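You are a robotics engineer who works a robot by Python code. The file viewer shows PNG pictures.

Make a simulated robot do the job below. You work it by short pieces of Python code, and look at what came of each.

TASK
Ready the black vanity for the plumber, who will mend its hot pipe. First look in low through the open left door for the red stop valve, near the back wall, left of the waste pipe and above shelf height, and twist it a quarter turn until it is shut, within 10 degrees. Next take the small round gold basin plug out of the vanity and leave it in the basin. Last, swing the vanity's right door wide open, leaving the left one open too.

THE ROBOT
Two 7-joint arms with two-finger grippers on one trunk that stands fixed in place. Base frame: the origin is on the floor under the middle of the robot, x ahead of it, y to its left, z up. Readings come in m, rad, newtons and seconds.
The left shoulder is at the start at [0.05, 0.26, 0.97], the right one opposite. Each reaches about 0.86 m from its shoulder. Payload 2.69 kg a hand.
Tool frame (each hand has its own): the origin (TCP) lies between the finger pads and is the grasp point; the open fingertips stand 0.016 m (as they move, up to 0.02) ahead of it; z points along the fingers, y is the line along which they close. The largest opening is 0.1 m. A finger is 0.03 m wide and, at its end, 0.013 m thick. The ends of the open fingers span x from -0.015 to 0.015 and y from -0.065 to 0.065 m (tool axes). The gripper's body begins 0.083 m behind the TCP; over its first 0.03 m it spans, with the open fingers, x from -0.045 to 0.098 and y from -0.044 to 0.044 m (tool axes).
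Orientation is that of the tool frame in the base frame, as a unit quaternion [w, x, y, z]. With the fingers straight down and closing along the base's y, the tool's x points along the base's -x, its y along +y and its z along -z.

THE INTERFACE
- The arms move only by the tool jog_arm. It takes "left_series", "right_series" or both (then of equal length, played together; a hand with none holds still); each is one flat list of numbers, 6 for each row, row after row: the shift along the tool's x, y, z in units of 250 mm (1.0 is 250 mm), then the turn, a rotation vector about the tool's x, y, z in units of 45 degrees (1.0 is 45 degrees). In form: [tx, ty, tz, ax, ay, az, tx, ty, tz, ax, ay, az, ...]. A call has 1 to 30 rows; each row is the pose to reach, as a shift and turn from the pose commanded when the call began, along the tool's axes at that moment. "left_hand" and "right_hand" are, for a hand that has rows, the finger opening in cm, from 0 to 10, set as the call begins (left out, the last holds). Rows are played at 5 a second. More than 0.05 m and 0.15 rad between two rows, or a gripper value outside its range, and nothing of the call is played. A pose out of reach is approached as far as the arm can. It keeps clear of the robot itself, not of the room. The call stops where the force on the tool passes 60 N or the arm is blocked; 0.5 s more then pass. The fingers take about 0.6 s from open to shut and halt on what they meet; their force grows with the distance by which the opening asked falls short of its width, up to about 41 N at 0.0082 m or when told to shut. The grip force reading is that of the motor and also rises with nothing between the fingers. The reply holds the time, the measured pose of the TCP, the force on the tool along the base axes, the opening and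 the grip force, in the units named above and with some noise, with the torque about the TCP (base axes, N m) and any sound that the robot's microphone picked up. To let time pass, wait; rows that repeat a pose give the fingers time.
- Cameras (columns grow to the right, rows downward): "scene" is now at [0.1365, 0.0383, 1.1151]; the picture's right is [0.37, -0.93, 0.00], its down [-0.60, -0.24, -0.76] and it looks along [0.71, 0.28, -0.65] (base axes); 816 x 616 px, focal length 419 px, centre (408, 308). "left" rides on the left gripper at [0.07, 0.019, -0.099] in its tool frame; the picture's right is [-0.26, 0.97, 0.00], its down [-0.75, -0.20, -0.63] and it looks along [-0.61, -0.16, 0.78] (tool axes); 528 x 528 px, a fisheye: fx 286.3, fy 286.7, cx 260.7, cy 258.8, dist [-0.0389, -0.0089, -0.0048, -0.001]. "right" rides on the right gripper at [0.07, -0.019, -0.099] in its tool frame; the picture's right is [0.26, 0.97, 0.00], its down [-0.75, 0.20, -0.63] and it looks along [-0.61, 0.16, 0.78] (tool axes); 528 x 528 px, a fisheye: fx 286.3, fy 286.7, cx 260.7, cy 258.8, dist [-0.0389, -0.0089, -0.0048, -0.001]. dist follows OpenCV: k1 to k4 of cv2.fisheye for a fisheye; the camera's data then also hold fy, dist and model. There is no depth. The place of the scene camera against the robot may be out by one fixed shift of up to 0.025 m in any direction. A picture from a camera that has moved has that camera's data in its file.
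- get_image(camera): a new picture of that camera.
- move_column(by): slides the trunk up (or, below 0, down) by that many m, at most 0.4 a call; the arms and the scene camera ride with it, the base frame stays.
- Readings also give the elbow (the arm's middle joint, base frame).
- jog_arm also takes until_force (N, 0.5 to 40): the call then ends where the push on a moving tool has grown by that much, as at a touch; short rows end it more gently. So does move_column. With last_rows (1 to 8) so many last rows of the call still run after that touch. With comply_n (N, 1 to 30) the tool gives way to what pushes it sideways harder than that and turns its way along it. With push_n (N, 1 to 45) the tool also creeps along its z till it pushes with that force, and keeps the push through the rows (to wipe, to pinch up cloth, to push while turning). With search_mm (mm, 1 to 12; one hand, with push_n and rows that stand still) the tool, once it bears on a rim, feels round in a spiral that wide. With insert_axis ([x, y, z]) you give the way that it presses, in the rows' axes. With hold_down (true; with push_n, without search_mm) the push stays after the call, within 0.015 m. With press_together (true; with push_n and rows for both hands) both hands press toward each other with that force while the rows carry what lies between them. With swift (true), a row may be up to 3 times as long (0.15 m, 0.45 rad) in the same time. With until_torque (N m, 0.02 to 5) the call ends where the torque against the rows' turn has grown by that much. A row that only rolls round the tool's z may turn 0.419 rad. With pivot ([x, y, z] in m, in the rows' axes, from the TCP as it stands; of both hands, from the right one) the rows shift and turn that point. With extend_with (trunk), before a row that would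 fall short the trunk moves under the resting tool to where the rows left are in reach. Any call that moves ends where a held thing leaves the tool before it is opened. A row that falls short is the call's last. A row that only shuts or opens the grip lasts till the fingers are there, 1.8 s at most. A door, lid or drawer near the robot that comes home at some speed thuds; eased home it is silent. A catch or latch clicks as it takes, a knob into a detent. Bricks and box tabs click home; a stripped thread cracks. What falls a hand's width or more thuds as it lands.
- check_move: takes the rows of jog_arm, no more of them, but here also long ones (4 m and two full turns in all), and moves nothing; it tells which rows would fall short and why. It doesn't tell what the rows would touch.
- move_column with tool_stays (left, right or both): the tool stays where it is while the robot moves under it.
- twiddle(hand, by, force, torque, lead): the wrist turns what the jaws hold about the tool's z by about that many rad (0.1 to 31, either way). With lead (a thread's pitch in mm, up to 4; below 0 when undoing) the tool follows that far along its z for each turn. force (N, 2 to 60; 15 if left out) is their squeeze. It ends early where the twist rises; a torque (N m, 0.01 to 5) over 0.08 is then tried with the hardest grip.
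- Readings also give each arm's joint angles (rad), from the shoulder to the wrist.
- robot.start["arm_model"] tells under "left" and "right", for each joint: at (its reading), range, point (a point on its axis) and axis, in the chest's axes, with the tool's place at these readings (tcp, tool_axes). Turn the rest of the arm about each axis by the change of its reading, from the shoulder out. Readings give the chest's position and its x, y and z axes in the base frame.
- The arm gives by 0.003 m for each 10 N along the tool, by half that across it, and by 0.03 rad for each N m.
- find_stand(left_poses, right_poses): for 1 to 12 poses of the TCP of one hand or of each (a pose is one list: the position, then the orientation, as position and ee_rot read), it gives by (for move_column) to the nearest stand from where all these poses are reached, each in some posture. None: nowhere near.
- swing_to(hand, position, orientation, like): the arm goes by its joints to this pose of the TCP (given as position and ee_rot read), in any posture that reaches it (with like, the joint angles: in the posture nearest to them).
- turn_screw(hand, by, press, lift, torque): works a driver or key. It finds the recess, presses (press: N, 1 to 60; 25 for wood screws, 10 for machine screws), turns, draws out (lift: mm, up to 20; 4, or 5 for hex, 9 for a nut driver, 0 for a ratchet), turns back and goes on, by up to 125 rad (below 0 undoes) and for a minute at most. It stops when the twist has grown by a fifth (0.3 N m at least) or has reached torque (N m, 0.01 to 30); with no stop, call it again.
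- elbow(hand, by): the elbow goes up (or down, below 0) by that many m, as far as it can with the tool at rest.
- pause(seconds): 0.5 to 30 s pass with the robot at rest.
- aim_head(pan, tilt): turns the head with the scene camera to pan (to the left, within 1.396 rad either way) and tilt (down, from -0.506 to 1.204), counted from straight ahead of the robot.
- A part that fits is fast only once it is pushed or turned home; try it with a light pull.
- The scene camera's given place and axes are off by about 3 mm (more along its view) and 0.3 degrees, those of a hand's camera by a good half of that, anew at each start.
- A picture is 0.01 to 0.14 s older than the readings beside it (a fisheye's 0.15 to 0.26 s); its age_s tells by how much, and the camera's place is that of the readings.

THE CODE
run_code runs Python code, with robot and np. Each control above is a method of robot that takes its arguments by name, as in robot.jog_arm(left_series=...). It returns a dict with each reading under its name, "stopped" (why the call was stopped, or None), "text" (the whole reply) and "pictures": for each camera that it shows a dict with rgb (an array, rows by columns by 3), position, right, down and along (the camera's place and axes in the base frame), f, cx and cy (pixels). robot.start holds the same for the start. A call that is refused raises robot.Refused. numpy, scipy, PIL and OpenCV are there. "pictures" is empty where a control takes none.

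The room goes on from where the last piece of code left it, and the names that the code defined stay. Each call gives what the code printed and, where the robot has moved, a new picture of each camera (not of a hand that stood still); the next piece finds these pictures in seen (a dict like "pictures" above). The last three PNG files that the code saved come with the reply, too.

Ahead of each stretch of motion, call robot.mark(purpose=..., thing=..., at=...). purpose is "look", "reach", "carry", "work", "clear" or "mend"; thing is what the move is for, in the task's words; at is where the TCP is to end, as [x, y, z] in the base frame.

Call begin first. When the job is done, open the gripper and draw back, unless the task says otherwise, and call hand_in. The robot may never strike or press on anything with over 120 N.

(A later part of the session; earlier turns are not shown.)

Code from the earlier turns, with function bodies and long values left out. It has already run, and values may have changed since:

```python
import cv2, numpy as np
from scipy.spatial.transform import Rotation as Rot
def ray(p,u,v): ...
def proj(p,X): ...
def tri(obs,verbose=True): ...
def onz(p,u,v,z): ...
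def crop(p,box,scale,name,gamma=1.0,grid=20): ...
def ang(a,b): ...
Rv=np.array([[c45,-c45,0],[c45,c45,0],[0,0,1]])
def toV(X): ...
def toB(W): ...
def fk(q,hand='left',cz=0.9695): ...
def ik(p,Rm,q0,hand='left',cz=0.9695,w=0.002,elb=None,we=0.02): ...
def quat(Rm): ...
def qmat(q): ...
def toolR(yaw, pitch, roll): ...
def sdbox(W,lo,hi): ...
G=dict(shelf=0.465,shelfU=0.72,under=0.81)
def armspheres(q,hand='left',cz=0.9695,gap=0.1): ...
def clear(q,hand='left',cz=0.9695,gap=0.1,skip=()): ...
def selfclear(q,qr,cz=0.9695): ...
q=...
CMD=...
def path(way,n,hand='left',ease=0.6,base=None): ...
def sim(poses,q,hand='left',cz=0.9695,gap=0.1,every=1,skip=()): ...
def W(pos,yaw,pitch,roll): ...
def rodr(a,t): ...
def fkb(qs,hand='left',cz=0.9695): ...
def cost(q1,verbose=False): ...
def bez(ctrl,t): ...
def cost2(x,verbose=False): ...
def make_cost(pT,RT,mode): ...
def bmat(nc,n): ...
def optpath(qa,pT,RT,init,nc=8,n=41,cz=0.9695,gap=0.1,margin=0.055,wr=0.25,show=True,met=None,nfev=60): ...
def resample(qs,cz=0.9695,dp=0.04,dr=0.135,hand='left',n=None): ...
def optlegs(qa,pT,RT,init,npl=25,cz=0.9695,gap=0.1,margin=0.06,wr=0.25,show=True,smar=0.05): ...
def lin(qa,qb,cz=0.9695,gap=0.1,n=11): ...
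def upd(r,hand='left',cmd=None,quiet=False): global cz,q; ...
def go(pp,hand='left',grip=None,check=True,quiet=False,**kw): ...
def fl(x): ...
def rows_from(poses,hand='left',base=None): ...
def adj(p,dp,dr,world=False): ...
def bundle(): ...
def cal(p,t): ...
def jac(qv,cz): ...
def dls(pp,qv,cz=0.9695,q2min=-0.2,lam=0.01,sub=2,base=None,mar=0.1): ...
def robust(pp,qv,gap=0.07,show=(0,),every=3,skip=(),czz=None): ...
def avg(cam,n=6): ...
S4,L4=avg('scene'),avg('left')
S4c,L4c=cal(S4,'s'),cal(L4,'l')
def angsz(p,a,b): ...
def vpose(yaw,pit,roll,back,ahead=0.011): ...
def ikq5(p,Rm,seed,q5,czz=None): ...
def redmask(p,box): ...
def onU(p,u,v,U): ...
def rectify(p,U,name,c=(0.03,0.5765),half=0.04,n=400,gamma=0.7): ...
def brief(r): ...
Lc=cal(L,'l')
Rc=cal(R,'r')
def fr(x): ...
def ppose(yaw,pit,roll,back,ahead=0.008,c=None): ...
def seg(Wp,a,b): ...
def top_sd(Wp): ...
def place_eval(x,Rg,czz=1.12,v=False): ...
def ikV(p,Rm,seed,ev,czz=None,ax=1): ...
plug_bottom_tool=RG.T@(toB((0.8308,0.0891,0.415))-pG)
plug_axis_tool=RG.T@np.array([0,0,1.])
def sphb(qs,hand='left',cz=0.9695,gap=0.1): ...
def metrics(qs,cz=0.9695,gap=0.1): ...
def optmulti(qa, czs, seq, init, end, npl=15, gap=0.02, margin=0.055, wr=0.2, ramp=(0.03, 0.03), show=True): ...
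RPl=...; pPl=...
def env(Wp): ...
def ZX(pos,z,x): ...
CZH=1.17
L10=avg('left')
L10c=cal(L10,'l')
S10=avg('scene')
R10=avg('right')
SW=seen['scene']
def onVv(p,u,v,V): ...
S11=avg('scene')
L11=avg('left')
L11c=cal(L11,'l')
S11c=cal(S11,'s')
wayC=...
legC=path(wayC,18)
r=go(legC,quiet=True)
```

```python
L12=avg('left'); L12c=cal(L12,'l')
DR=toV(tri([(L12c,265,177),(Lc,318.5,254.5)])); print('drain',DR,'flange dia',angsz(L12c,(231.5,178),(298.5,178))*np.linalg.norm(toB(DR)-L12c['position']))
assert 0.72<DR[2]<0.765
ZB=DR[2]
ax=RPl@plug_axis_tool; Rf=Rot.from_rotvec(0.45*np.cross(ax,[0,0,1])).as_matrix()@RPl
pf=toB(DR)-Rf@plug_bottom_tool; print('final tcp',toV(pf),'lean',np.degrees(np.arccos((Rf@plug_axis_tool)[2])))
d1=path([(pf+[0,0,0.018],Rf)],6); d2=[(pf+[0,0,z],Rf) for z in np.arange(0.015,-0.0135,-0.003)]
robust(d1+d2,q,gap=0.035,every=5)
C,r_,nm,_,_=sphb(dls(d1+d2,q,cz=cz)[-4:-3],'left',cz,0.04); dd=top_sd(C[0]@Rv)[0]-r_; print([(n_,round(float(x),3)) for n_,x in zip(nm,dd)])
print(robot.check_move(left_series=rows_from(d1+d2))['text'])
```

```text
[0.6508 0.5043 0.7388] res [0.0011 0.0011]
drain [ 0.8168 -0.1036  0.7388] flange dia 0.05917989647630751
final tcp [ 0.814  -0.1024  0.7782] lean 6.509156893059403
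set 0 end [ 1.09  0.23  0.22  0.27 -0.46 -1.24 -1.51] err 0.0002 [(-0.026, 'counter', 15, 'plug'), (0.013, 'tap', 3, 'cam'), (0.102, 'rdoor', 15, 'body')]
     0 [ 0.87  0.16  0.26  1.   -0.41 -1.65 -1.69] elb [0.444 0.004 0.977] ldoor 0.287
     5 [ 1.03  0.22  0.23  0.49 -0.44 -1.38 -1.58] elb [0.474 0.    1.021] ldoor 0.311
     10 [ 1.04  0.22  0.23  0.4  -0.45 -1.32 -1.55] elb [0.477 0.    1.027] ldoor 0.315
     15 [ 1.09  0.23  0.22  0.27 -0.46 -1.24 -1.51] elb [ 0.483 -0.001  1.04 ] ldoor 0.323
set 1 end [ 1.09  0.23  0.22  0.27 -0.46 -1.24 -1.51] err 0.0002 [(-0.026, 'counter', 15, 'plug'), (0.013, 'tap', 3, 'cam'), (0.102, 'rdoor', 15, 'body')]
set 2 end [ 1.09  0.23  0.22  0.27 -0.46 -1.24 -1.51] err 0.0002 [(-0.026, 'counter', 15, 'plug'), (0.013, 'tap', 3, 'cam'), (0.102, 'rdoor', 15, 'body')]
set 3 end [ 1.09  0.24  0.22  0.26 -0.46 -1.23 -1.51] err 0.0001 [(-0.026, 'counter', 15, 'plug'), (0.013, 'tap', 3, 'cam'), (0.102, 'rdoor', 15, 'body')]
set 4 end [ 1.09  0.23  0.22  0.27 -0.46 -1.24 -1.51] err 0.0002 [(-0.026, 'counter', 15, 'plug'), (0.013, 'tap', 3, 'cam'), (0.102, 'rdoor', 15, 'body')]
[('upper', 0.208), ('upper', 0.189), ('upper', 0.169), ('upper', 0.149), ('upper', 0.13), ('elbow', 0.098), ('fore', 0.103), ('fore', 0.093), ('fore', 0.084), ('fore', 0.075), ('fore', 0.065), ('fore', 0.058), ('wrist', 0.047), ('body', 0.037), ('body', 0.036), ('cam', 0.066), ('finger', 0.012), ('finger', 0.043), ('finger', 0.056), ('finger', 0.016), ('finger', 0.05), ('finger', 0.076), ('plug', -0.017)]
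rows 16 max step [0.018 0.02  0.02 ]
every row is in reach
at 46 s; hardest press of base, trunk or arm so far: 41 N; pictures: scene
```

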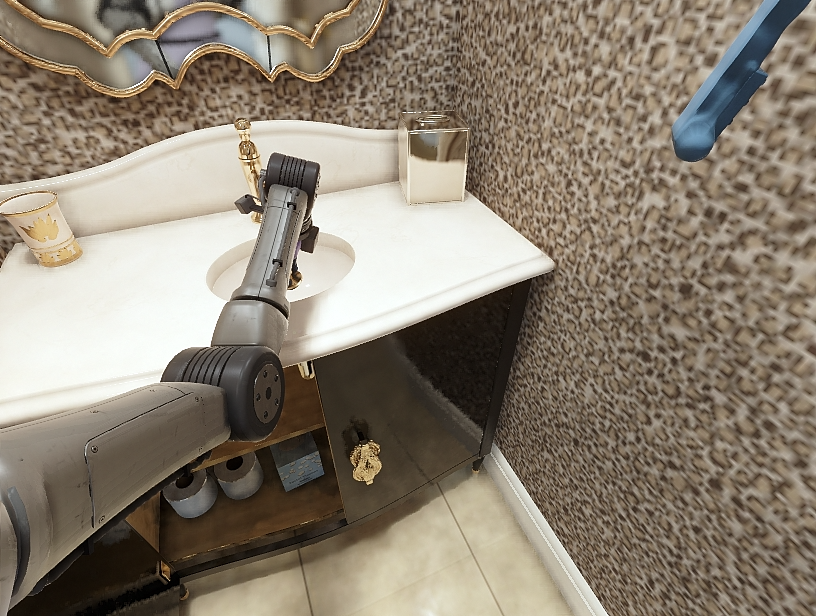

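```python
Rf=Rot.from_euler('z',14,degrees=True).as_matrix()@Rot.from_rotvec(0.3*np.cross(ax,[0,0,1])).as_matrix()@RPl
pf=toB(DR+[-0.004,0.002,0])-Rf@plug_bottom_tool; print('final tcp',toV(pf),'lean',np.degrees(np.arccos((Rf@plug_axis_tool)[2])))
d1=path([(pf+[0,0,0.018],Rf)],6); d2=[(pf+[0,0,z],Rf) for z in np.arange(0.015,-0.0135,-0.003)]
robust(d1+d2,q,gap=0.035,show=(),skip=('counter',))
o=dls(d1+d2,q,cz=cz); C,r_,nm,_,_=sphb(o,'left',cz,0.03); dd,tt=top_sd(C.reshape(-1,3)@Rv); dd=dd.reshape(len(o),-1)-r_; tt=tt.reshape(len(o),-1)-r_
print(tt.min(),dd[:,:16].min()); assert tt.min()>0.02 and dd[:,:16].min()>0.02
robot.mark(purpose='carry',thing='gold basin plug',at=fl(pf))
r=go(d1,quiet=True); brief(r); assert not r['stopped']
r=go(d2,quiet=True,until_force=3); brief(r)
```

```text
final tcp [ 0.8089 -0.1003  0.7781] lean 8.261867875095271
set 0 end [ 1.16  0.24  0.25  0.14 -0.53 -1.24 -1.24] err 0.0036 [(0.025, 'tap', 3, 'cam'), (0.1, 'rdoor', 15, 'body'), (0.222, 'valve', 15, 'plug')]
set 1 end [ 1.16  0.24  0.25  0.14 -0.53 -1.24 -1.24] err 0.0036 [(0.025, 'tap', 3, 'cam'), (0.1, 'rdoor', 15, 'body'), (0.222, 'valve', 15, 'plug')]
set 2 end [ 1.16  0.24  0.25  0.14 -0.52 -1.24 -1.24] err 0.0036 [(0.025, 'tap', 3, 'cam'), (0.1, 'rdoor', 15, 'body'), (0.222, 'valve', 15, 'plug')]
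set 3 end [ 1.15  0.22  0.47  0.16 -0.74 -1.23 -1.26] err 0.0036 [(0.025, 'tap', 3, 'cam'), (0.099, 'rdoor', 15, 'body'), (0.222, 'valve', 15, 'plug')]
set 4 end [ 1.16  0.24  0.25  0.14 -0.52 -1.24 -1.24] err 0.0036 [(0.025, 'tap', 3, 'cam'), (0.1, 'rdoor', 15, 'body'), (0.222, 'valve', 15, 'plug')]
0.02491431758925119 0.030131359298371255
rows 6 max step [0.017 0.055 0.055]
V [ 0.8086 -0.1007  0.7982] F(V) [-1.0607 -0.9192 -0.7   ] T(V) [-0.0424 -0.0141  0.    ] gap 0.02 grip 31.0 q [1.091, 0.216, 0.246, 0.368, -0.499, -1.388, -1.312] elb [ 0.4823 -0.0056  1.0371] y [ 0.9365 -0.3114  0.161 ] ['time_s: 47.9', "left joints allow a turn about the tool's z of: [1.745, -4.363]", 'hardest press of base, trunk or arm so far: 41 N', 'stops so far: 1']
rows 10 max step [0.003 0.    0.   ]
Traceback (most recent call last):
  File "code60", line 10, in <module>
    r=go(d2,quiet=True,until_force=3); brief(r)
  File "code21", line 6, in go
    assert 'every row' in ck['text'], ck['text']
           ^^^^^^^^^^^^^^^^^^^^^^^^^
AssertionError: left hand would fall short: row 9, 10 (row 9: joint 4 at its end (1 is at the shoulder); short by 0.004 m and 0.0 rad; the last pose is in reach with the trunk moved by -0.05 m; with extend_with the robot looks for a place from which the rows are in reach)
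at 48 s; hardest press of base, trunk or arm so far: 41 N; pictures: scene, left
```

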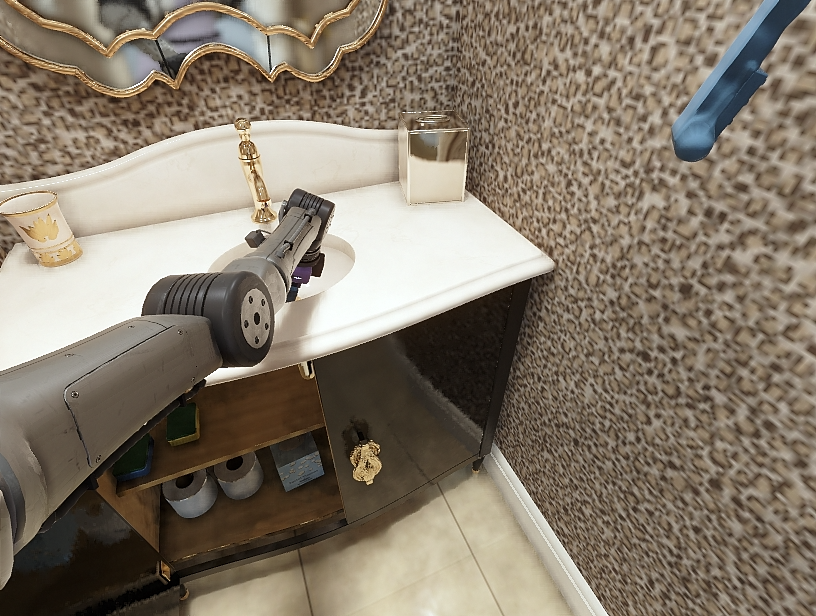

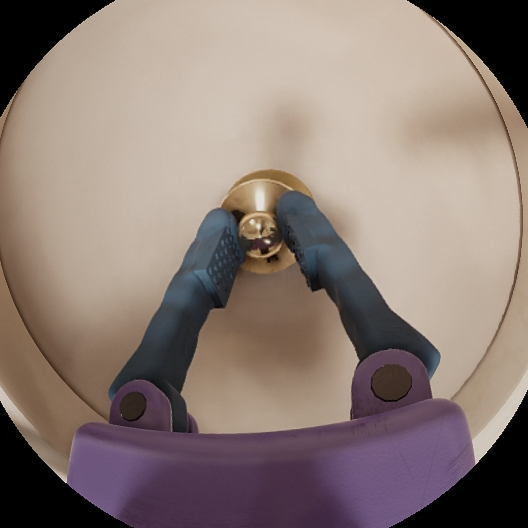

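```python
robot.mark(purpose='carry',thing='gold basin plug',at=fl(pf))
r=robot.move_column(by=-0.032,until_force=3); upd(r,quiet=True); brief(r); print(cz)
```

```text
V [ 0.8075 -0.1018  0.7859] F(V) [-0.5657  0.2828 -0.6   ] T(V) [-0.0141 -0.0283  0.    ] gap 0.02 grip 31.1 q [1.082, 0.211, 0.257, 0.387, -0.506, -1.395, -1.319] elb [ 0.4803 -0.0053  1.0255] y [ 0.9367 -0.3111  0.1604] ['time_s: 49.6', 'hardest press of base, trunk or arm so far: 41 N', 'stops so far: 1', 'stopped: the force on the tool changed by as much as was asked; the commanded pose is now the measured one']
1.158
at 50 s; hardest press of base, trunk or arm so far: 41 N; pictures: scene, right, left
```

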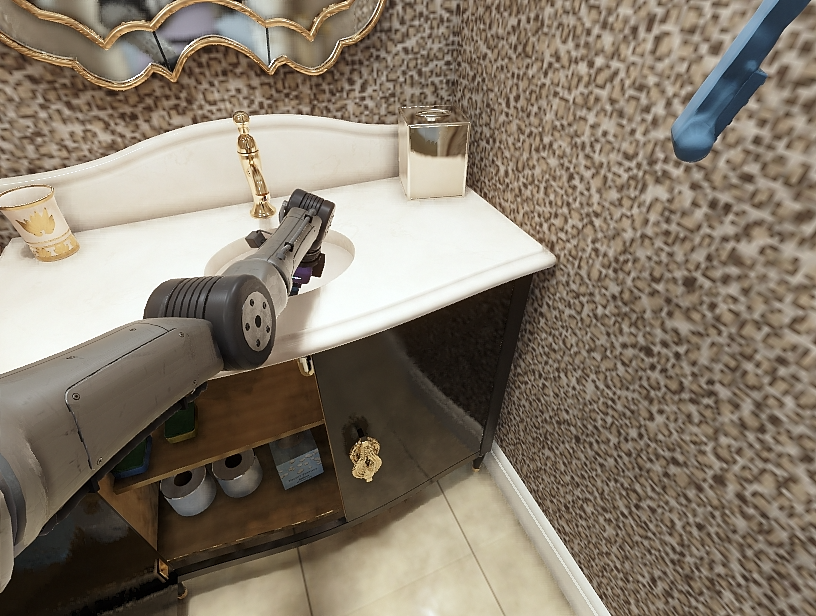

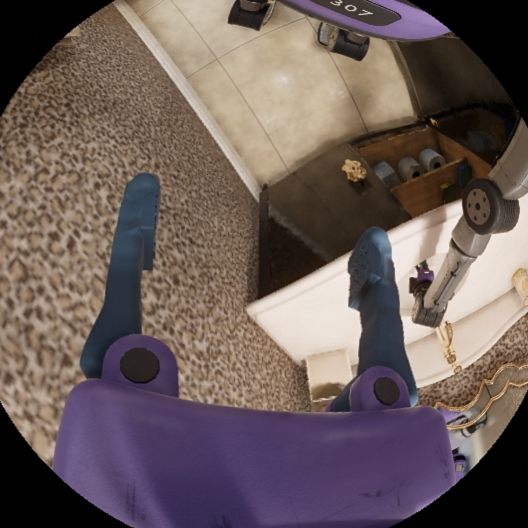

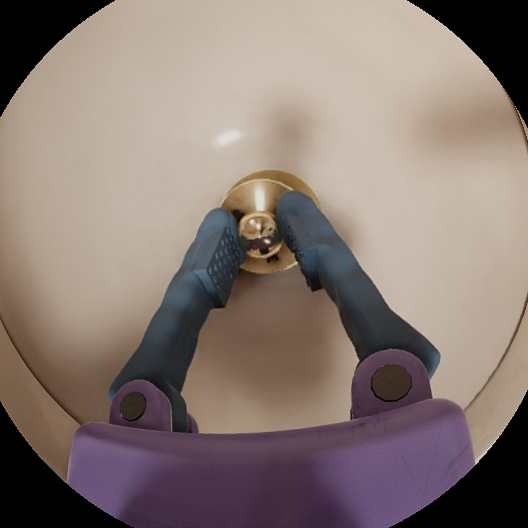

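```python
crop(L10,(180,0,360,190),6,'a.png',0.6,10)
crop(S10,(440,140,600,450),4,'b.png',0.45,20)
crop(L11,(170,50,290,200),7,'c.png',0.6,10)
```

```text
at 50 s; hardest press of base, trunk or arm so far: 41 N; pictures: a.png, b.png, c.png
```

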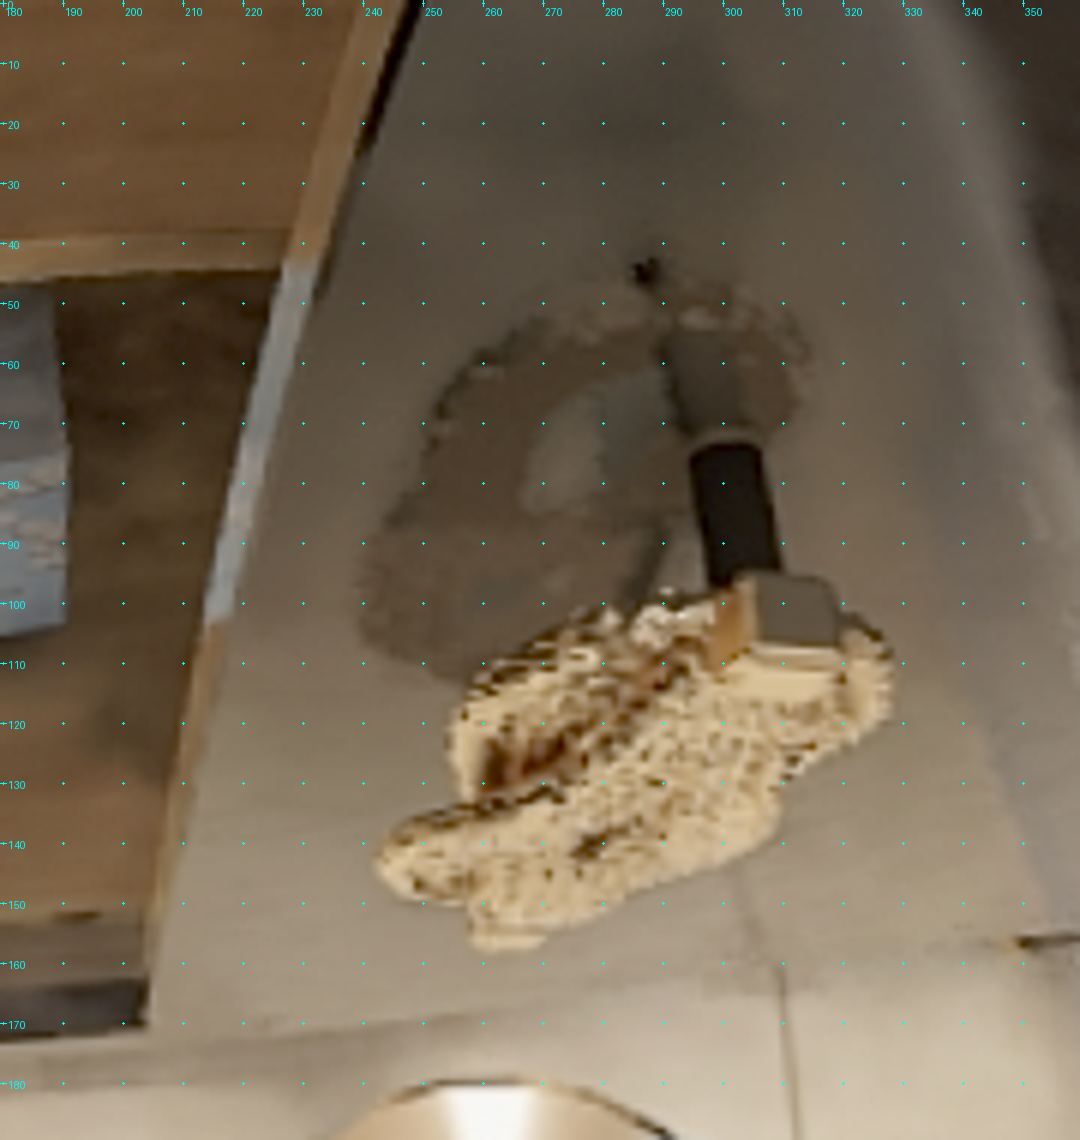

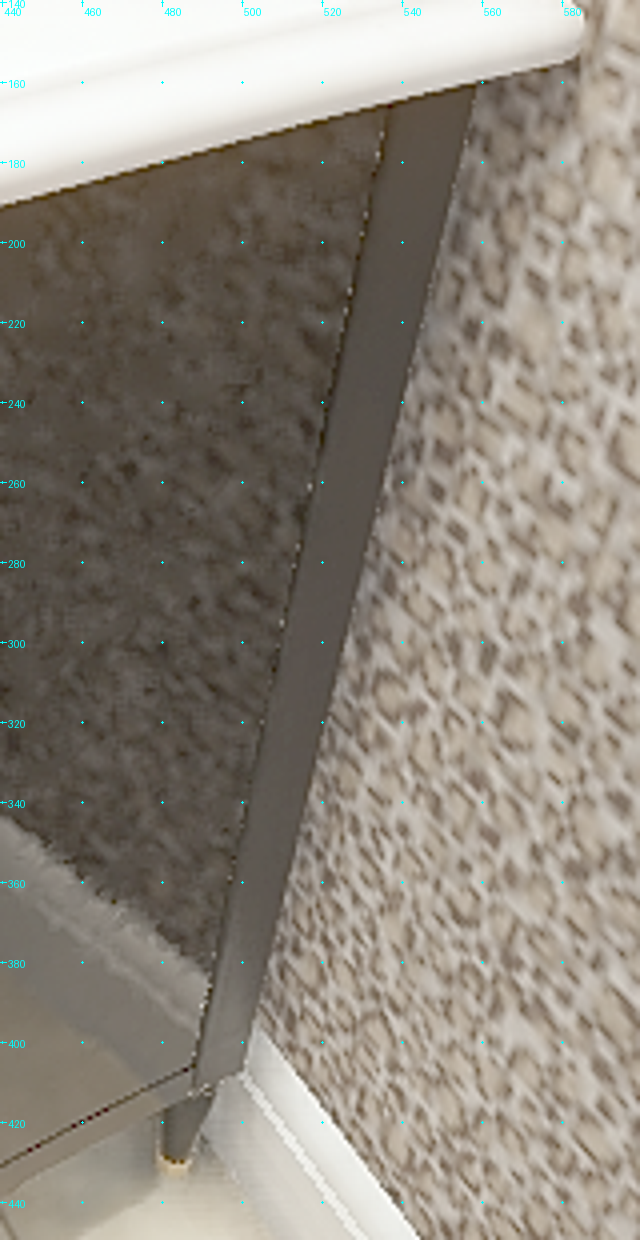

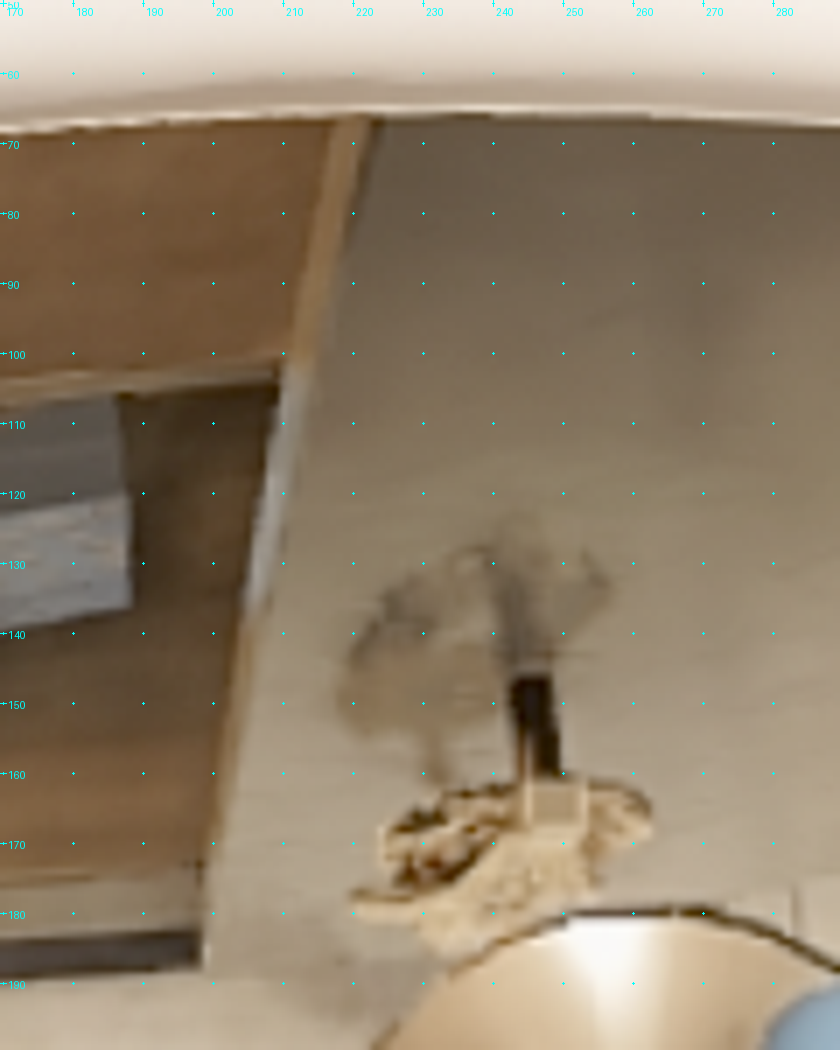

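```python
def vline(obs):
    A=[];b=[]
    for p,u,v in obs:
        o,d=ray(p,u,v);o,d=toV(o),toV(d); n=np.array([-d[1],d[0]]); n/=np.linalg.norm(n); A.append(n); b.append(n@o[:2])
    x=np.linalg.lstsq(np.array(A),np.array(b),rcond=None)[0]; print(x,'res',np.round(np.array(A)@x-b,4)); return x
S10c,R10c=cal(S10,'s'),cal(R10,'r')
print('edge outer'); vline([(L10c,233.5,42),(L10c,218,103),(L10c,247,0),(L11c,215,102),(L11c,222.5,67),(S10c,336,480),(R10c,365,160),(Rc,330,146),(Rc,402,256)])
print('edge inner'); vline([(L10c,226.5,42),(L10c,213,103),(L10c,238,0),(L11c,210,102),(S10c,334,470),(S10c,285,230)])
print('hinge line'); vline([(S10c,535.5,170),(S10c,510,294),(S10c,488,405),(L10c,350,156.5),(L10c,500,108),(L11c,345,165),(R10c,271,213),(R10c,273,360)])
print('post foot',toV(tri([(L10c,300.5,74),(L11c,245.3,146.5),(S10c,349,357)])))
print('handle top',toV(tri([(L10c,312,101),(L11c,248.7,164),(S10c,355,367)])))
crop(L4,(0,100,160,440),3,'a.png',0.5,20)
crop(L10,(340,60,528,200),5,'b.png',0.5,20)
```

```text
edge outer
[ 0.6124 -0.1015] res [ 0.0008  0.0015  0.0006 -0.0014 -0.0019 -0.0014 -0.0027  0.0011  0.0032]
edge inner
[ 0.6516 -0.1058] res [ 0.0006  0.0012  0.0002 -0.0027 -0.0025  0.0031]
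hinge line
[ 0.6614 -0.52  ] res [ 0.      0.0005  0.0033 -0.01   -0.0001  0.008  -0.0085  0.0066]
[0.5543 0.3208 0.5552] res [0.0014 0.0024 0.0013]
post foot [ 0.6188 -0.1652  0.5552]
[0.5339 0.2979 0.5618] res [0.0022 0.003  0.0015]
handle top [ 0.5882 -0.1669  0.5618]
at 50 s; hardest press of base, trunk or arm so far: 41 N; pictures: a.png, b.png
```

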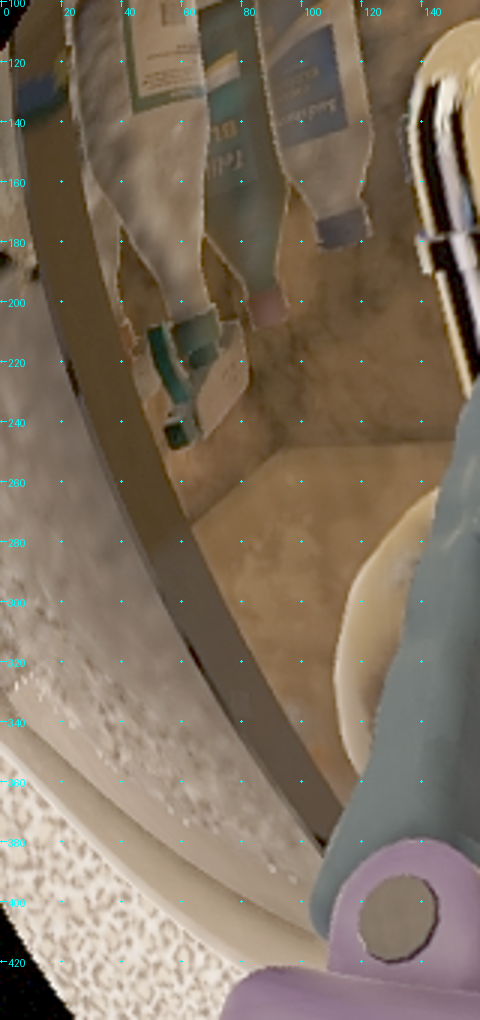

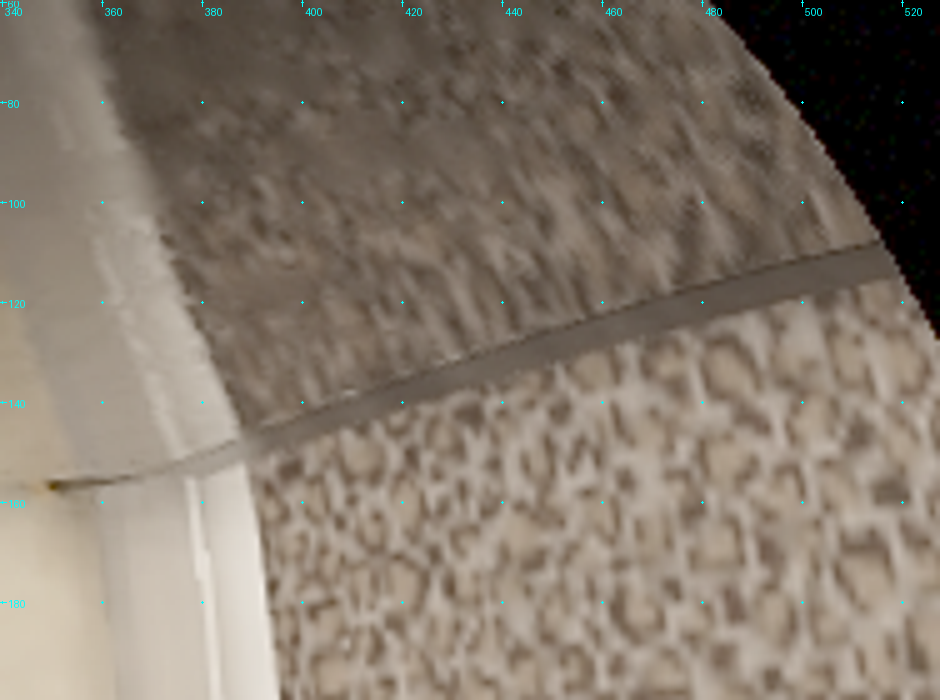

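```python
print('outer',onVv(L4c,23,222,-0.102),onVv(L4c,64,317,-0.102),'inner',onVv(L4c,43,224,-0.102),onVv(L4c,63,275,-0.102))
print('hinge line'); vline([(S10c,535.5,170),(S10c,510,294),(S10c,488,405),(L10c,400,142.5),(L10c,440,128.5),(L10c,500,111)])
HG=np.array([0.66,-0.519])
def rot2(a): a=np.radians(a); return np.array([[np.cos(a),-np.sin(a)],[np.sin(a),np.cos(a)]])
def arc(p0,th): return HG+rot2(th)@(np.array(p0)-HG)
HOLD=False
pm,Rm=CMD['left']
way1=[(pm+toB((-0.02,-0.004,0.06)),Rm),ZX((0.755,-0.11,0.93),(0.45,0.12,-0.88),(0.35,0.88,0.3)),ZX((0.62,-0.15,0.955),(0.55,-0.3,-0.76),(0.35,0.9,-0.1)),ZX((0.51,-0.16,0.89),(0.45,-0.5,-0.74),(0.2,0.87,-0.45))]
way2=[W((0.49,-0.11,0.74),-55,42,15),W((0.56,-0.06,0.64),-55,33,0),W((0.665,-0.06,0.61),-55,28,0),W((0.675,-0.125,0.60),-55,28,0)]
leg1=path(way1,16); G['above']=True; robust(leg1,q,gap=0.04,every=3); q1_=dls(leg1,q,cz=cz)[-1]
leg2=path(way2,16,base=leg1[-1]); G['above']=False; robust(leg2,q1_,gap=0.0,every=2); q2_=dls(leg2,q1_,cz=cz)[-1]
leg3=[W(np.r_[arc((0.66,-0.125),th),0.6],-55-0.3*th,28+0.2*th,0) for th in np.arange(0,85,4)]
G['rdoor']=False; robust(leg3,q2_,gap=0.0,every=2); G['rdoor']=True
```

```text
outer [ 0.6177 -0.102   0.5794] [ 0.6177 -0.102   0.6617] inner [ 0.6357 -0.102   0.5894] [ 0.6361 -0.102   0.6339]
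hinge line
[ 0.6555 -0.5166] res [-0.0012 -0.0007  0.002  -0.0002 -0.0001  0.0002]
set 0 end [ 0.08 -0.1   0.03  2.28 -0.02 -1.62 -0.94] err 0.0001 [(0.028, 'tap', 1, 'cam'), (0.032, 'counter', 0, 'finger'), (0.096, 'rdoor', 15, 'finger')]
     0 [ 1.04  0.19  0.26  0.52 -0.5  -1.47 -1.36] elb [ 0.471 -0.007  1.01 ] ldoor 0.31
     3 [ 0.96  0.14  0.25  0.89 -0.5  -1.72 -1.47] elb [ 0.452 -0.012  0.986] ldoor 0.302
     6 [ 0.75  0.07  0.23  1.5  -0.43 -1.8  -1.66] elb [ 0.407 -0.002  0.931] ldoor 0.274
     9 [ 0.5  -0.08  0.19  1.99 -0.26 -1.79 -1.48] elb [0.327 0.008 0.879] ldoor 0.25
     12 [ 0.27 -0.08  0.07  2.21 -0.1  -1.74 -1.14] elb [0.277 0.056 0.846] ldoor 0.198
     15 [ 0.08 -0.1   0.03  2.28 -0.02 -1.62 -0.94] elb [0.229 0.095 0.832] ldoor 0.159
set 1 end [ 0.08 -0.2   0.08  2.28 -0.07 -1.61 -1.05] err 0.0001 [(0.028, 'tap', 1, 'cam'), (0.032, 'counter', 0, 'finger'), (0.096, 'rdoor', 15, 'finger')]
set 2 end [ 0.09 -0.3   0.13  2.28 -0.12 -1.6  -1.15] err 0.0001 [(0.028, 'tap', 1, 'cam'), (0.032, 'counter', 0, 'finger'), (0.096, 'rdoor', 15, 'finger')]
set 3 end [ 0.08 -0.1   0.03  2.28 -0.02 -1.61 -0.94] err 0.0002 [(0.029, 'tap', 1, 'cam'), (0.032, 'counter', 0, 'finger'), (0.096, 'rdoor', 15, 'finger')]
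set 4 end [ 0.08 -0.18  0.07  2.28 -0.06 -1.61 -1.03] err 0.0002 [(0.028, 'tap', 1, 'cam'), (0.032, 'counter', 0, 'finger'), (0.096, 'rdoor', 15, 'finger')]
set 0 end [ 0.16  0.15  0.32  0.97  1.37 -0.5  -1.52] err 0.0001 [(-0.015, 'rdoor', 15, 'finger'), (0.043, 'handle', 15, 'finger'), (0.043, 'ldoor', 10, 'elbow')]
     0 [ 0.03 -0.2   0.09  2.28 -0.04 -1.56 -1.  ] elb [0.195 0.084 0.835] ldoor 0.17
     2 [-0.13 -0.2   0.13  2.27  0.05 -1.38 -0.9 ] elb [0.16  0.12  0.834] ldoor 0.141
     4 [-0.27 -0.19  0.19  2.18  0.2  -1.14 -0.83] elb [0.129 0.155 0.84 ] ldoor 0.121
     6 [-0.32 -0.17  0.29  1.98  0.44 -0.89 -0.85] elb [0.125 0.172 0.842] ldoor 0.108
     8 [-0.28 -0.02  0.35  1.68  0.84 -0.65 -0.98] elb [0.166 0.2   0.836] ldoor 0.064
     10 [-0.16  0.14  0.35  1.38  1.25 -0.56 -1.27] elb [0.233 0.211 0.834] ldoor 0.043
     12 [ 0.03  0.19  0.36  1.11  1.41 -0.57 -1.48] elb [0.289 0.179 0.836] ldoor 0.075
     14 [ 0.13  0.17  0.33  1.    1.39 -0.52 -1.52] elb [0.305 0.148 0.839] ldoor 0.106
set 1 end [ 0.16  0.14  0.32  0.97  1.37 -0.5  -1.52] err 0.0001 [(-0.015, 'rdoor', 15, 'finger'), (0.043, 'handle', 15, 'finger'), (0.045, 'ldoor', 10, 'elbow')]
set 2 end [ 0.19  0.08  0.45  0.97  1.27 -0.57 -1.56] err 0.0001 [(-0.015, 'rdoor', 15, 'finger'), (0.043, 'handle', 15, 'finger'), (0.049, 'counter', 12, 'wrist')]
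set 3 end [ 0.16  0.14  0.33  0.97  1.36 -0.51 -1.53] err 0.0001 [(-0.015, 'rdoor', 15, 'finger'), (0.043, 'handle', 15, 'finger'), (0.046, 'ldoor', 10, 'elbow')]
set 4 end [ 0.16  0.15  0.31  0.97  1.38 -0.5  -1.52] err 0.0001 [(-0.015, 'rdoor', 15, 'finger'), (0.042, 'ldoor', 10, 'elbow'), (0.043, 'handle', 15, 'finger')]
set 0 end [ 0.75 -0.1  -1.67  0.78  0.07 -0.48  1.17] err 0.0425 [(0.058, 'counter', 0, 'wrist'), (0.089, 'ldoor', 4, 'elbow'), (0.11, 'bowl', 0, 'body')]
     0 [ 0.12  0.12  0.31  1.03  1.34 -0.49 -1.49] elb [0.292 0.141 0.836] ldoor 0.113
     2 [-0.02  0.07  0.27  1.22  1.2  -0.49 -1.34] elb [0.249 0.159 0.829] ldoor 0.094
     4 [-0.11 -0.    0.23  1.36  1.05 -0.5  -1.24] elb [0.209 0.165 0.828] ldoor 0.089
     6 [-0.18 -0.09  0.2   1.45  0.91 -0.51 -1.18] elb [0.173 0.159 0.831] ldoor 0.1
     8 [-0.24 -0.09  0.06  1.5   0.73 -0.45 -0.99] elb [0.158 0.168 0.834] ldoor 0.096
     10 [-0.25 -0.1  -0.08  1.5   0.5  -0.42 -0.75] elb [0.152 0.167 0.835] ldoor 0.099
     12 [-0.21 -0.1  -0.23  1.47  0.22 -0.41 -0.45] elb [0.158 0.157 0.833] ldoor 0.106
     14 [-0.13 -0.1  -0.38  1.39 -0.03 -0.43 -0.14] elb [0.174 0.136 0.831] ldoor 0.122
     16 [ 0.01 -0.1  -0.56  1.26 -0.2  -0.47  0.16] elb [0.204 0.103 0.831] ldoor 0.151
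     18 [ 0.23 -0.1  -0.81  1.07 -0.25 -0.51  0.47] elb [0.248 0.053 0.843] ldoor 0.201
     20 [ 0.73 -0.1  -1.67  0.82 -0.03 -0.52  1.25] elb [ 0.334 -0.041  0.913] ldoor 0.289
set 1 end [ 0.76 -0.2  -1.69  0.66  0.09 -0.44  1.18] err 0.0122 [(0.058, 'counter', 0, 'wrist'), (0.089, 'ldoor', 4, 'elbow'), (0.108, 'wallR', 21, 'finger')]
set 2 end [ 0.56 -0.3  -1.07  0.55 -0.1  -0.39  0.66] err 0.0002 [(0.059, 'counter', 0, 'wrist'), (0.089, 'ldoor', 4, 'elbow'), (0.098, 'wallR', 21, 'finger')]
set 3 end [ 0.74 -0.1  -1.65  0.7   0.06 -0.48  1.15] err 0.0836 [(0.058, 'counter', 0, 'wrist'), (0.089, 'ldoor', 4, 'elbow'), (0.11, 'bowl', 0, 'body')]
set 4 end [ 0.68 -0.2  -1.49  0.67  0.03 -0.44  0.99] err 0.0095 [(0.059, 'counter', 0, 'wrist'), (0.09, 'ldoor', 4, 'elbow'), (0.106, 'wallR', 21, 'finger')]
at 50 s; hardest press of base, trunk or arm so far: 41 N; pictures: none, as the robot has not moved
```

```python
HG=np.array([0.657,-0.518])
def door_sd(Wp,th):
    X=Wp.copy(); X[:,:2]=HG+(Wp[:,:2]-HG)@rot2(th); X[:,0]-=0.24*(X[:,1]+0.102)**2
    return sdbox(X,(0.615,-0.518,0.18),(0.635,-0.102,0.81))
FS=np.array([[x,s*y,z,0.007] for x in(-0.008,0.008) for s in(-1,1) for z,y in((0.013,0.006),(0,0.009),(-0.015,0.014),(-0.03,0.019),(-0.045,0.025),(-0.06,0.031),(-0.075,0.036))])
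def door_angle(pose,th0):
    Wp=(pose[0]+FS[:,:3]@pose[1].T)@Rv; th=th0
    while (door_sd(Wp,th)-FS[:,3]).min()<0: th+=0.1
    return th
for dz in(-0.12,-0.2):
    czl=cz+dz; b2=(leg1[-1][0]+[0,0,dz],leg1[-1][1]); print('sink',[round(float(metrics(q1_[None],c_,0.04)[0][0]),3) for c_ in np.linspace(cz,czl,6)])
    way2=[W((0.545,-0.07,0.66),-60,34,12),W((0.655,-0.045,0.625),-64,24,0),W((0.685,-0.115,0.62),-68,22,0)]
    leg2=path(way2,14,base=b2); robust(leg2,q1_,gap=0.0,every=3,czz=czl,skip=('rdoor',)); q2_=dls(leg2,q1_,cz=czl)[-1]
    print('finger-door',[round(float((door_sd((p+FS[:,:3]@R_.T)@Rv,0)-0.007).min()),3) for p,R_ in leg2])
    leg3=[W(np.r_[arc((0.669,-0.121-0.0004*th),th),0.62],-68-0.38*th,22+0.1*th,0) for th in np.arange(0,86,2.5)]
    G['rdoor']=False; robust(leg3,q2_,gap=0.0,every=5,czz=czl); G['rdoor']=True
th=0;o=[]
for ps in leg3: th=door_angle(ps,th); o.append(round(th,1))
print(o)
```

```text
sink [0.043, 0.037, 0.037, 0.037, 0.037, 0.046]
set 0 end [ 0.18  0.09  0.58  1.37  1.1  -1.03 -1.33] err 0.0002 [(0.044, 'counter', 8, 'wrist'), (0.063, 'handle', 12, 'finger'), (0.081, 'bowl', 13, 'body')]
     0 [ 0.03 -0.2   0.11  2.29 -0.02 -1.56 -1.03] elb [0.195 0.084 0.715] ldoor 0.156
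     3 [-0.16 -0.19  0.3   2.26  0.29 -1.31 -0.99] elb [0.155 0.131 0.714] ldoor 0.132
     6 [-0.2  -0.13  0.53  2.04  0.75 -1.12 -1.09] elb [0.162 0.162 0.713] ldoor 0.1
     9 [-0.01  0.06  0.67  1.6   1.1  -1.08 -1.25] elb [0.251 0.163 0.709] ldoor 0.09
     12 [ 0.14  0.09  0.6   1.4   1.11 -1.04 -1.32] elb [0.293 0.133 0.716] ldoor 0.12
set 1 end [ 0.18  0.09  0.58  1.37  1.1  -1.03 -1.33] err 0.0002 [(0.044, 'counter', 8, 'wrist'), (0.063, 'handle', 12, 'finger'), (0.081, 'bowl', 13, 'body')]
set 2 end [ 0.2   0.06  0.62  1.37  1.07 -1.06 -1.35] err 0.0 [(0.044, 'counter', 8, 'wrist'), (0.063, 'handle', 12, 'finger'), (0.081, 'bowl', 13, 'body')]
set 3 end [ 0.18  0.09  0.58  1.37  1.1  -1.04 -1.34] err 0.0001 [(0.044, 'counter', 8, 'wrist'), (0.063, 'handle', 12, 'finger'), (0.081, 'bowl', 13, 'body')]
set 4 end [ 0.17  0.1   0.57  1.37  1.11 -1.03 -1.33] err 0.0001 [(0.044, 'counter', 8, 'wrist'), (0.063, 'handle', 12, 'finger'), (0.081, 'bowl', 13, 'body')]
finger-door [0.088, 0.089, 0.088, 0.083, 0.074, 0.061, 0.05, 0.039, 0.04, 0.04, 0.035, 0.029, 0.021, 0.011]
set 0 end [ 0.4  -0.1  -0.68  1.2   0.63 -0.61 -0.54] err 0.0002 [(0.053, 'counter', 1, 'wrist'), (0.089, 'bowl', 0, 'body'), (0.094, 'ldoor', 14, 'elbow')]
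     0 [ 0.15  0.05  0.57  1.42  1.08 -1.03 -1.32] elb [0.285 0.123 0.715] ldoor 0.13
     5 [-0.02 -0.06  0.51  1.66  1.04 -1.07 -1.28] elb [0.219 0.134 0.708] ldoor 0.119
     10 [-0.17 -0.1   0.33  1.81  0.99 -1.   -1.21] elb [0.174 0.158 0.711] ldoor 0.101
     15 [-0.25 -0.1   0.11  1.87  0.88 -0.91 -1.11] elb [0.155 0.171 0.715] ldoor 0.094
     20 [-0.22 -0.1  -0.11  1.84  0.72 -0.83 -0.98] elb [0.159 0.161 0.713] ldoor 0.102
     25 [-0.08 -0.1  -0.3   1.71  0.58 -0.77 -0.81] elb [0.187 0.128 0.71 ] ldoor 0.127
     30 [ 0.14 -0.1  -0.49  1.47  0.53 -0.7  -0.64] elb [0.236 0.074 0.716] ldoor 0.162
set 1 end [ 0.33 -0.19 -0.52  1.2   0.59 -0.67 -0.7 ] err 0.0001 [(0.053, 'counter', 1, 'wrist'), (0.089, 'bowl', 0, 'body'), (0.1, 'wallR', 34, 'finger')]
set 2 end [ 0.28 -0.3  -0.36  1.2   0.54 -0.74 -0.86] err 0.0002 [(0.053, 'counter', 1, 'wrist'), (0.09, 'bowl', 0, 'body'), (0.1, 'wallR', 34, 'finger')]
set 3 end [ 0.4  -0.1  -0.68  1.2   0.63 -0.6  -0.54] err 0.0002 [(0.053, 'counter', 1, 'wrist'), (0.09, 'bowl', 0, 'body'), (0.094, 'ldoor', 14, 'elbow')]
set 4 end [ 0.33 -0.2  -0.51  1.2   0.59 -0.68 -0.71] err 0.0002 [(0.053, 'counter', 1, 'wrist'), (0.09, 'bowl', 0, 'body'), (0.1, 'wallR', 34, 'finger')]
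sink [0.043, 0.037, 0.037, 0.046, 0.059, 0.064]
set 0 end [ 0.24  0.02  0.67  1.6   0.92 -1.23 -1.15] err 0.0001 [(0.043, 'counter', 8, 'wrist'), (0.063, 'handle', 12, 'finger'), (0.081, 'bowl', 13, 'body')]
     0 [ 0.05 -0.2   0.11  2.3  -0.03 -1.59 -1.02] elb [0.201 0.079 0.635] ldoor 0.142
     3 [-0.06 -0.2   0.31  2.36  0.25 -1.5  -0.95] elb [0.177 0.108 0.633] ldoor 0.133
     6 [-0.08 -0.17  0.6   2.23  0.66 -1.39 -0.97] elb [0.182 0.125 0.63 ] ldoor 0.127
     9 [ 0.09 -0.    0.77  1.82  0.94 -1.31 -1.08] elb [0.259 0.127 0.631] ldoor 0.126
     12 [ 0.22  0.02  0.69  1.64  0.93 -1.25 -1.14] elb [0.294 0.102 0.639] ldoor 0.136
set 1 end [ 0.25  0.02  0.67  1.6   0.92 -1.24 -1.15] err 0.0001 [(0.043, 'counter', 8, 'wrist'), (0.063, 'handle', 12, 'finger'), (0.081, 'bowl', 13, 'body')]
set 2 end [ 0.27 -0.02  0.71  1.6   0.88 -1.27 -1.18] err 0.0002 [(0.043, 'counter', 8, 'wrist'), (0.063, 'handle', 12, 'finger'), (0.081, 'bowl', 13, 'body')]
set 3 end [ 0.25  0.02  0.67  1.6   0.92 -1.24 -1.15] err 0.0001 [(0.043, 'counter', 8, 'wrist'), (0.063, 'handle', 12, 'finger'), (0.081, 'bowl', 13, 'body')]
set 4 end [ 0.24  0.02  0.66  1.6   0.92 -1.23 -1.15] err 0.0001 [(0.043, 'counter', 8, 'wrist'), (0.063, 'handle', 12, 'finger'), (0.081, 'bowl', 13, 'body')]
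finger-door [0.088, 0.089, 0.088, 0.083, 0.074, 0.061, 0.05, 0.039, 0.04, 0.04, 0.035, 0.029, 0.021, 0.011]
set 0 end [ 0.42 -0.1  -0.65  1.43  0.52 -0.82 -0.38] err 0.0001 [(0.053, 'counter', 1, 'wrist'), (0.089, 'bowl', 0, 'body'), (0.097, 'ldoor', 14, 'elbow')]
     0 [ 0.22 -0.02  0.66  1.66  0.9  -1.23 -1.14] elb [0.284 0.091 0.639] ldoor 0.139
     5 [ 0.03 -0.09  0.54  1.89  0.91 -1.24 -1.08] elb [0.223 0.115 0.629] ldoor 0.131
     10 [-0.14 -0.09  0.33  2.04  0.87 -1.15 -0.98] elb [0.181 0.152 0.63 ] ldoor 0.105
     15 [-0.22 -0.09  0.1   2.1   0.74 -1.07 -0.88] elb [0.162 0.165 0.633] ldoor 0.097
     20 [-0.18 -0.09 -0.14  2.06  0.57 -1.01 -0.75] elb [0.167 0.153 0.632] ldoor 0.107
     25 [-0.04 -0.09 -0.34  1.92  0.45 -0.97 -0.6 ] elb [0.196 0.119 0.63 ] ldoor 0.13
     30 [ 0.18 -0.09 -0.51  1.68  0.43 -0.91 -0.46] elb [0.245 0.065 0.639] ldoor 0.146
set 1 end [ 0.35 -0.2  -0.52  1.43  0.47 -0.88 -0.52] err 0.0001 [(0.053, 'counter', 1, 'wrist'), (0.089, 'bowl', 0, 'body'), (0.1, 'wallR', 34, 'finger')]
set 2 end [ 0.3  -0.3  -0.4   1.43  0.42 -0.93 -0.66] err 0.0002 [(0.053, 'counter', 1, 'wrist'), (0.09, 'bowl', 0, 'body'), (0.1, 'wallR', 34, 'finger')]
set 3 end [ 0.42 -0.1  -0.65  1.43  0.52 -0.82 -0.38] err 0.0001 [(0.053, 'counter', 1, 'wrist'), (0.09, 'bowl', 0, 'body'), (0.099, 'ldoor', 15, 'elbow')]
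set 4 end [ 0.35 -0.2  -0.52  1.43  0.47 -0.88 -0.52] err 0.0002 [(0.053, 'counter', 1, 'wrist'), (0.09, 'bowl', 0, 'body'), (0.1, 'wallR', 34, 'finger')]
[0.3, 2.6, 4.8, 7.1, 9.4, 11.7, 14.0, 16.3, 18.6, 20.9, 23.2, 25.4, 27.7, 30.2, 32.8, 35.4, 38.0, 40.6, 43.2, 45.7, 48.3, 50.9, 53.4, 55.9, 58.5, 61.0, 63.5, 66.0, 68.5, 71.0, 73.4, 75.9, 78.3, 80.8, 83.4]
at 50 s; hardest press of base, trunk or arm so far: 41 N; pictures: none, as the robot has not moved
```

```python
pm,Rm=CMD['left']
way1=[(pm+toB((-0.004,-0.003,0.025)),Rm),(pm+toB((-0.028,-0.004,0.08)),Rm),ZX((0.745,-0.11,0.93),(0.45,0.12,-0.88),(0.33,0.88,0.3)),ZX((0.62,-0.15,0.955),(0.55,-0.3,-0.76),(0.35,0.9,-0.1)),ZX((0.497,-0.165,0.89),(0.43,-0.52,-0.74),(0.15,0.87,-0.48))]
leg1=[(pm,Rm)]+path(way1,17); G['above']=True; robust(leg1,q,gap=0.04,show=()); G['above']=False
robot.mark(purpose='clear',thing='gold basin plug',at=fl(leg1[-1][0]))
r=go(leg1,grip=4,quiet=True); brief(r)
```

```text
set 0 end [ 0.06 -0.1   0.    2.29 -0.01 -1.62 -0.87] err 0.0001 [(0.02, 'counter', 0, 'finger'), (0.024, 'tap', 2, 'cam'), (0.099, 'rdoor', 10, 'finger')]
set 1 end [ 0.06 -0.2   0.05  2.29 -0.06 -1.61 -0.96] err 0.0001 [(0.02, 'counter', 0, 'finger'), (0.024, 'tap', 2, 'cam'), (0.099, 'rdoor', 10, 'finger')]
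set 2 end [ 0.07 -0.3   0.1   2.29 -0.11 -1.6  -1.07] err 0.0001 [(0.02, 'counter', 0, 'finger'), (0.024, 'tap', 2, 'cam'), (0.099, 'rdoor', 10, 'finger')]
set 3 end [ 0.06 -0.1   0.    2.29 -0.01 -1.62 -0.87] err 0.0002 [(0.02, 'counter', 0, 'finger'), (0.024, 'tap', 2, 'cam'), (0.099, 'rdoor', 10, 'finger')]
set 4 end [ 0.06 -0.2   0.05  2.29 -0.06 -1.61 -0.97] err 0.0002 [(0.02, 'counter', 0, 'finger'), (0.024, 'tap', 2, 'cam'), (0.099, 'rdoor', 10, 'finger')]
rows 18 max step [0.035 0.135 0.136]
V [ 0.4989 -0.1649  0.8888] F(V) [-0.4243 -0.     -1.    ] T(V) [ 0.0141  0.0141 -0.02  ] gap 0.0403 grip 0.1 q [0.333, 0.794, -0.592, 2.286, 0.377, -1.424, 0.075] elb [0.4456 0.2449 0.9401] y [0.8906 0.0958 0.4447] ['time_s: 55.6', "left joints allow a turn about the tool's z of: [4.189, -2.443]", 'hardest press of base, trunk or arm so far: 41 N', 'stops so far: 1']
at 56 s; hardest press of base, trunk or arm so far: 41 N; pictures: scene, left
```

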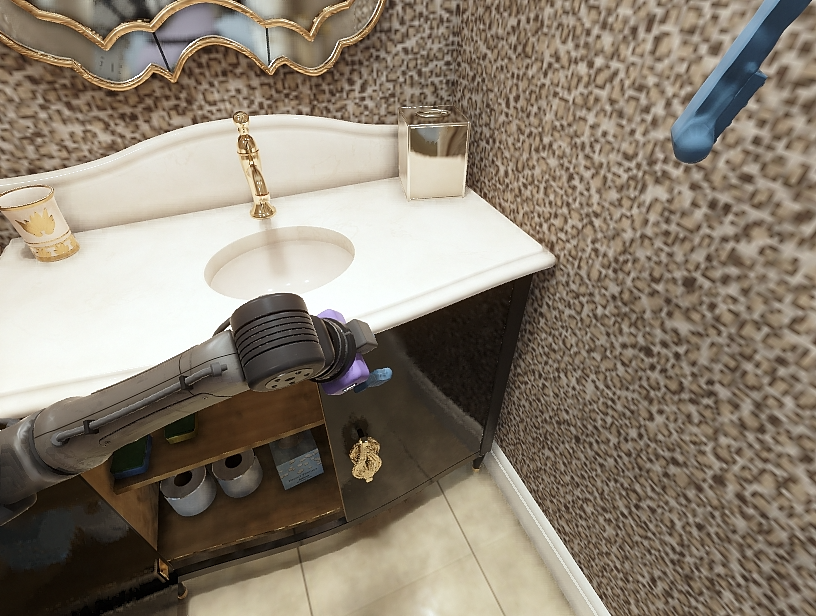

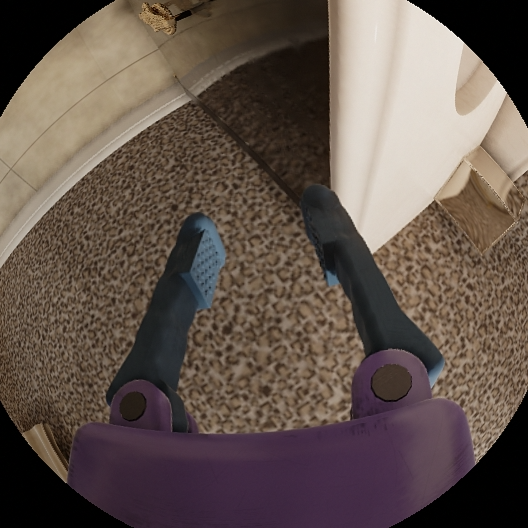

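```python
R13=avg('right',8); S13=avg('scene'); R13c=cal(R13,'r')
uv=proj(R13c,toB((0.812,-0.103,0.778))); print(uv,proj(cal(S13,'s'),toB((0.812,-0.103,0.778))),toV(R13c['position']))
crop(R13,(380,240,480,330),10,'a.png',1.5,10)
crop(S13,(200,220,360,320),6,'b.png',1.5,10)
```

```text
[419.4162 265.3087] [290.1109 297.6494] [ 0.1538 -0.2715  1.3441]
at 56 s; hardest press of base, trunk or arm so far: 41 N; pictures: a.png, b.png
```

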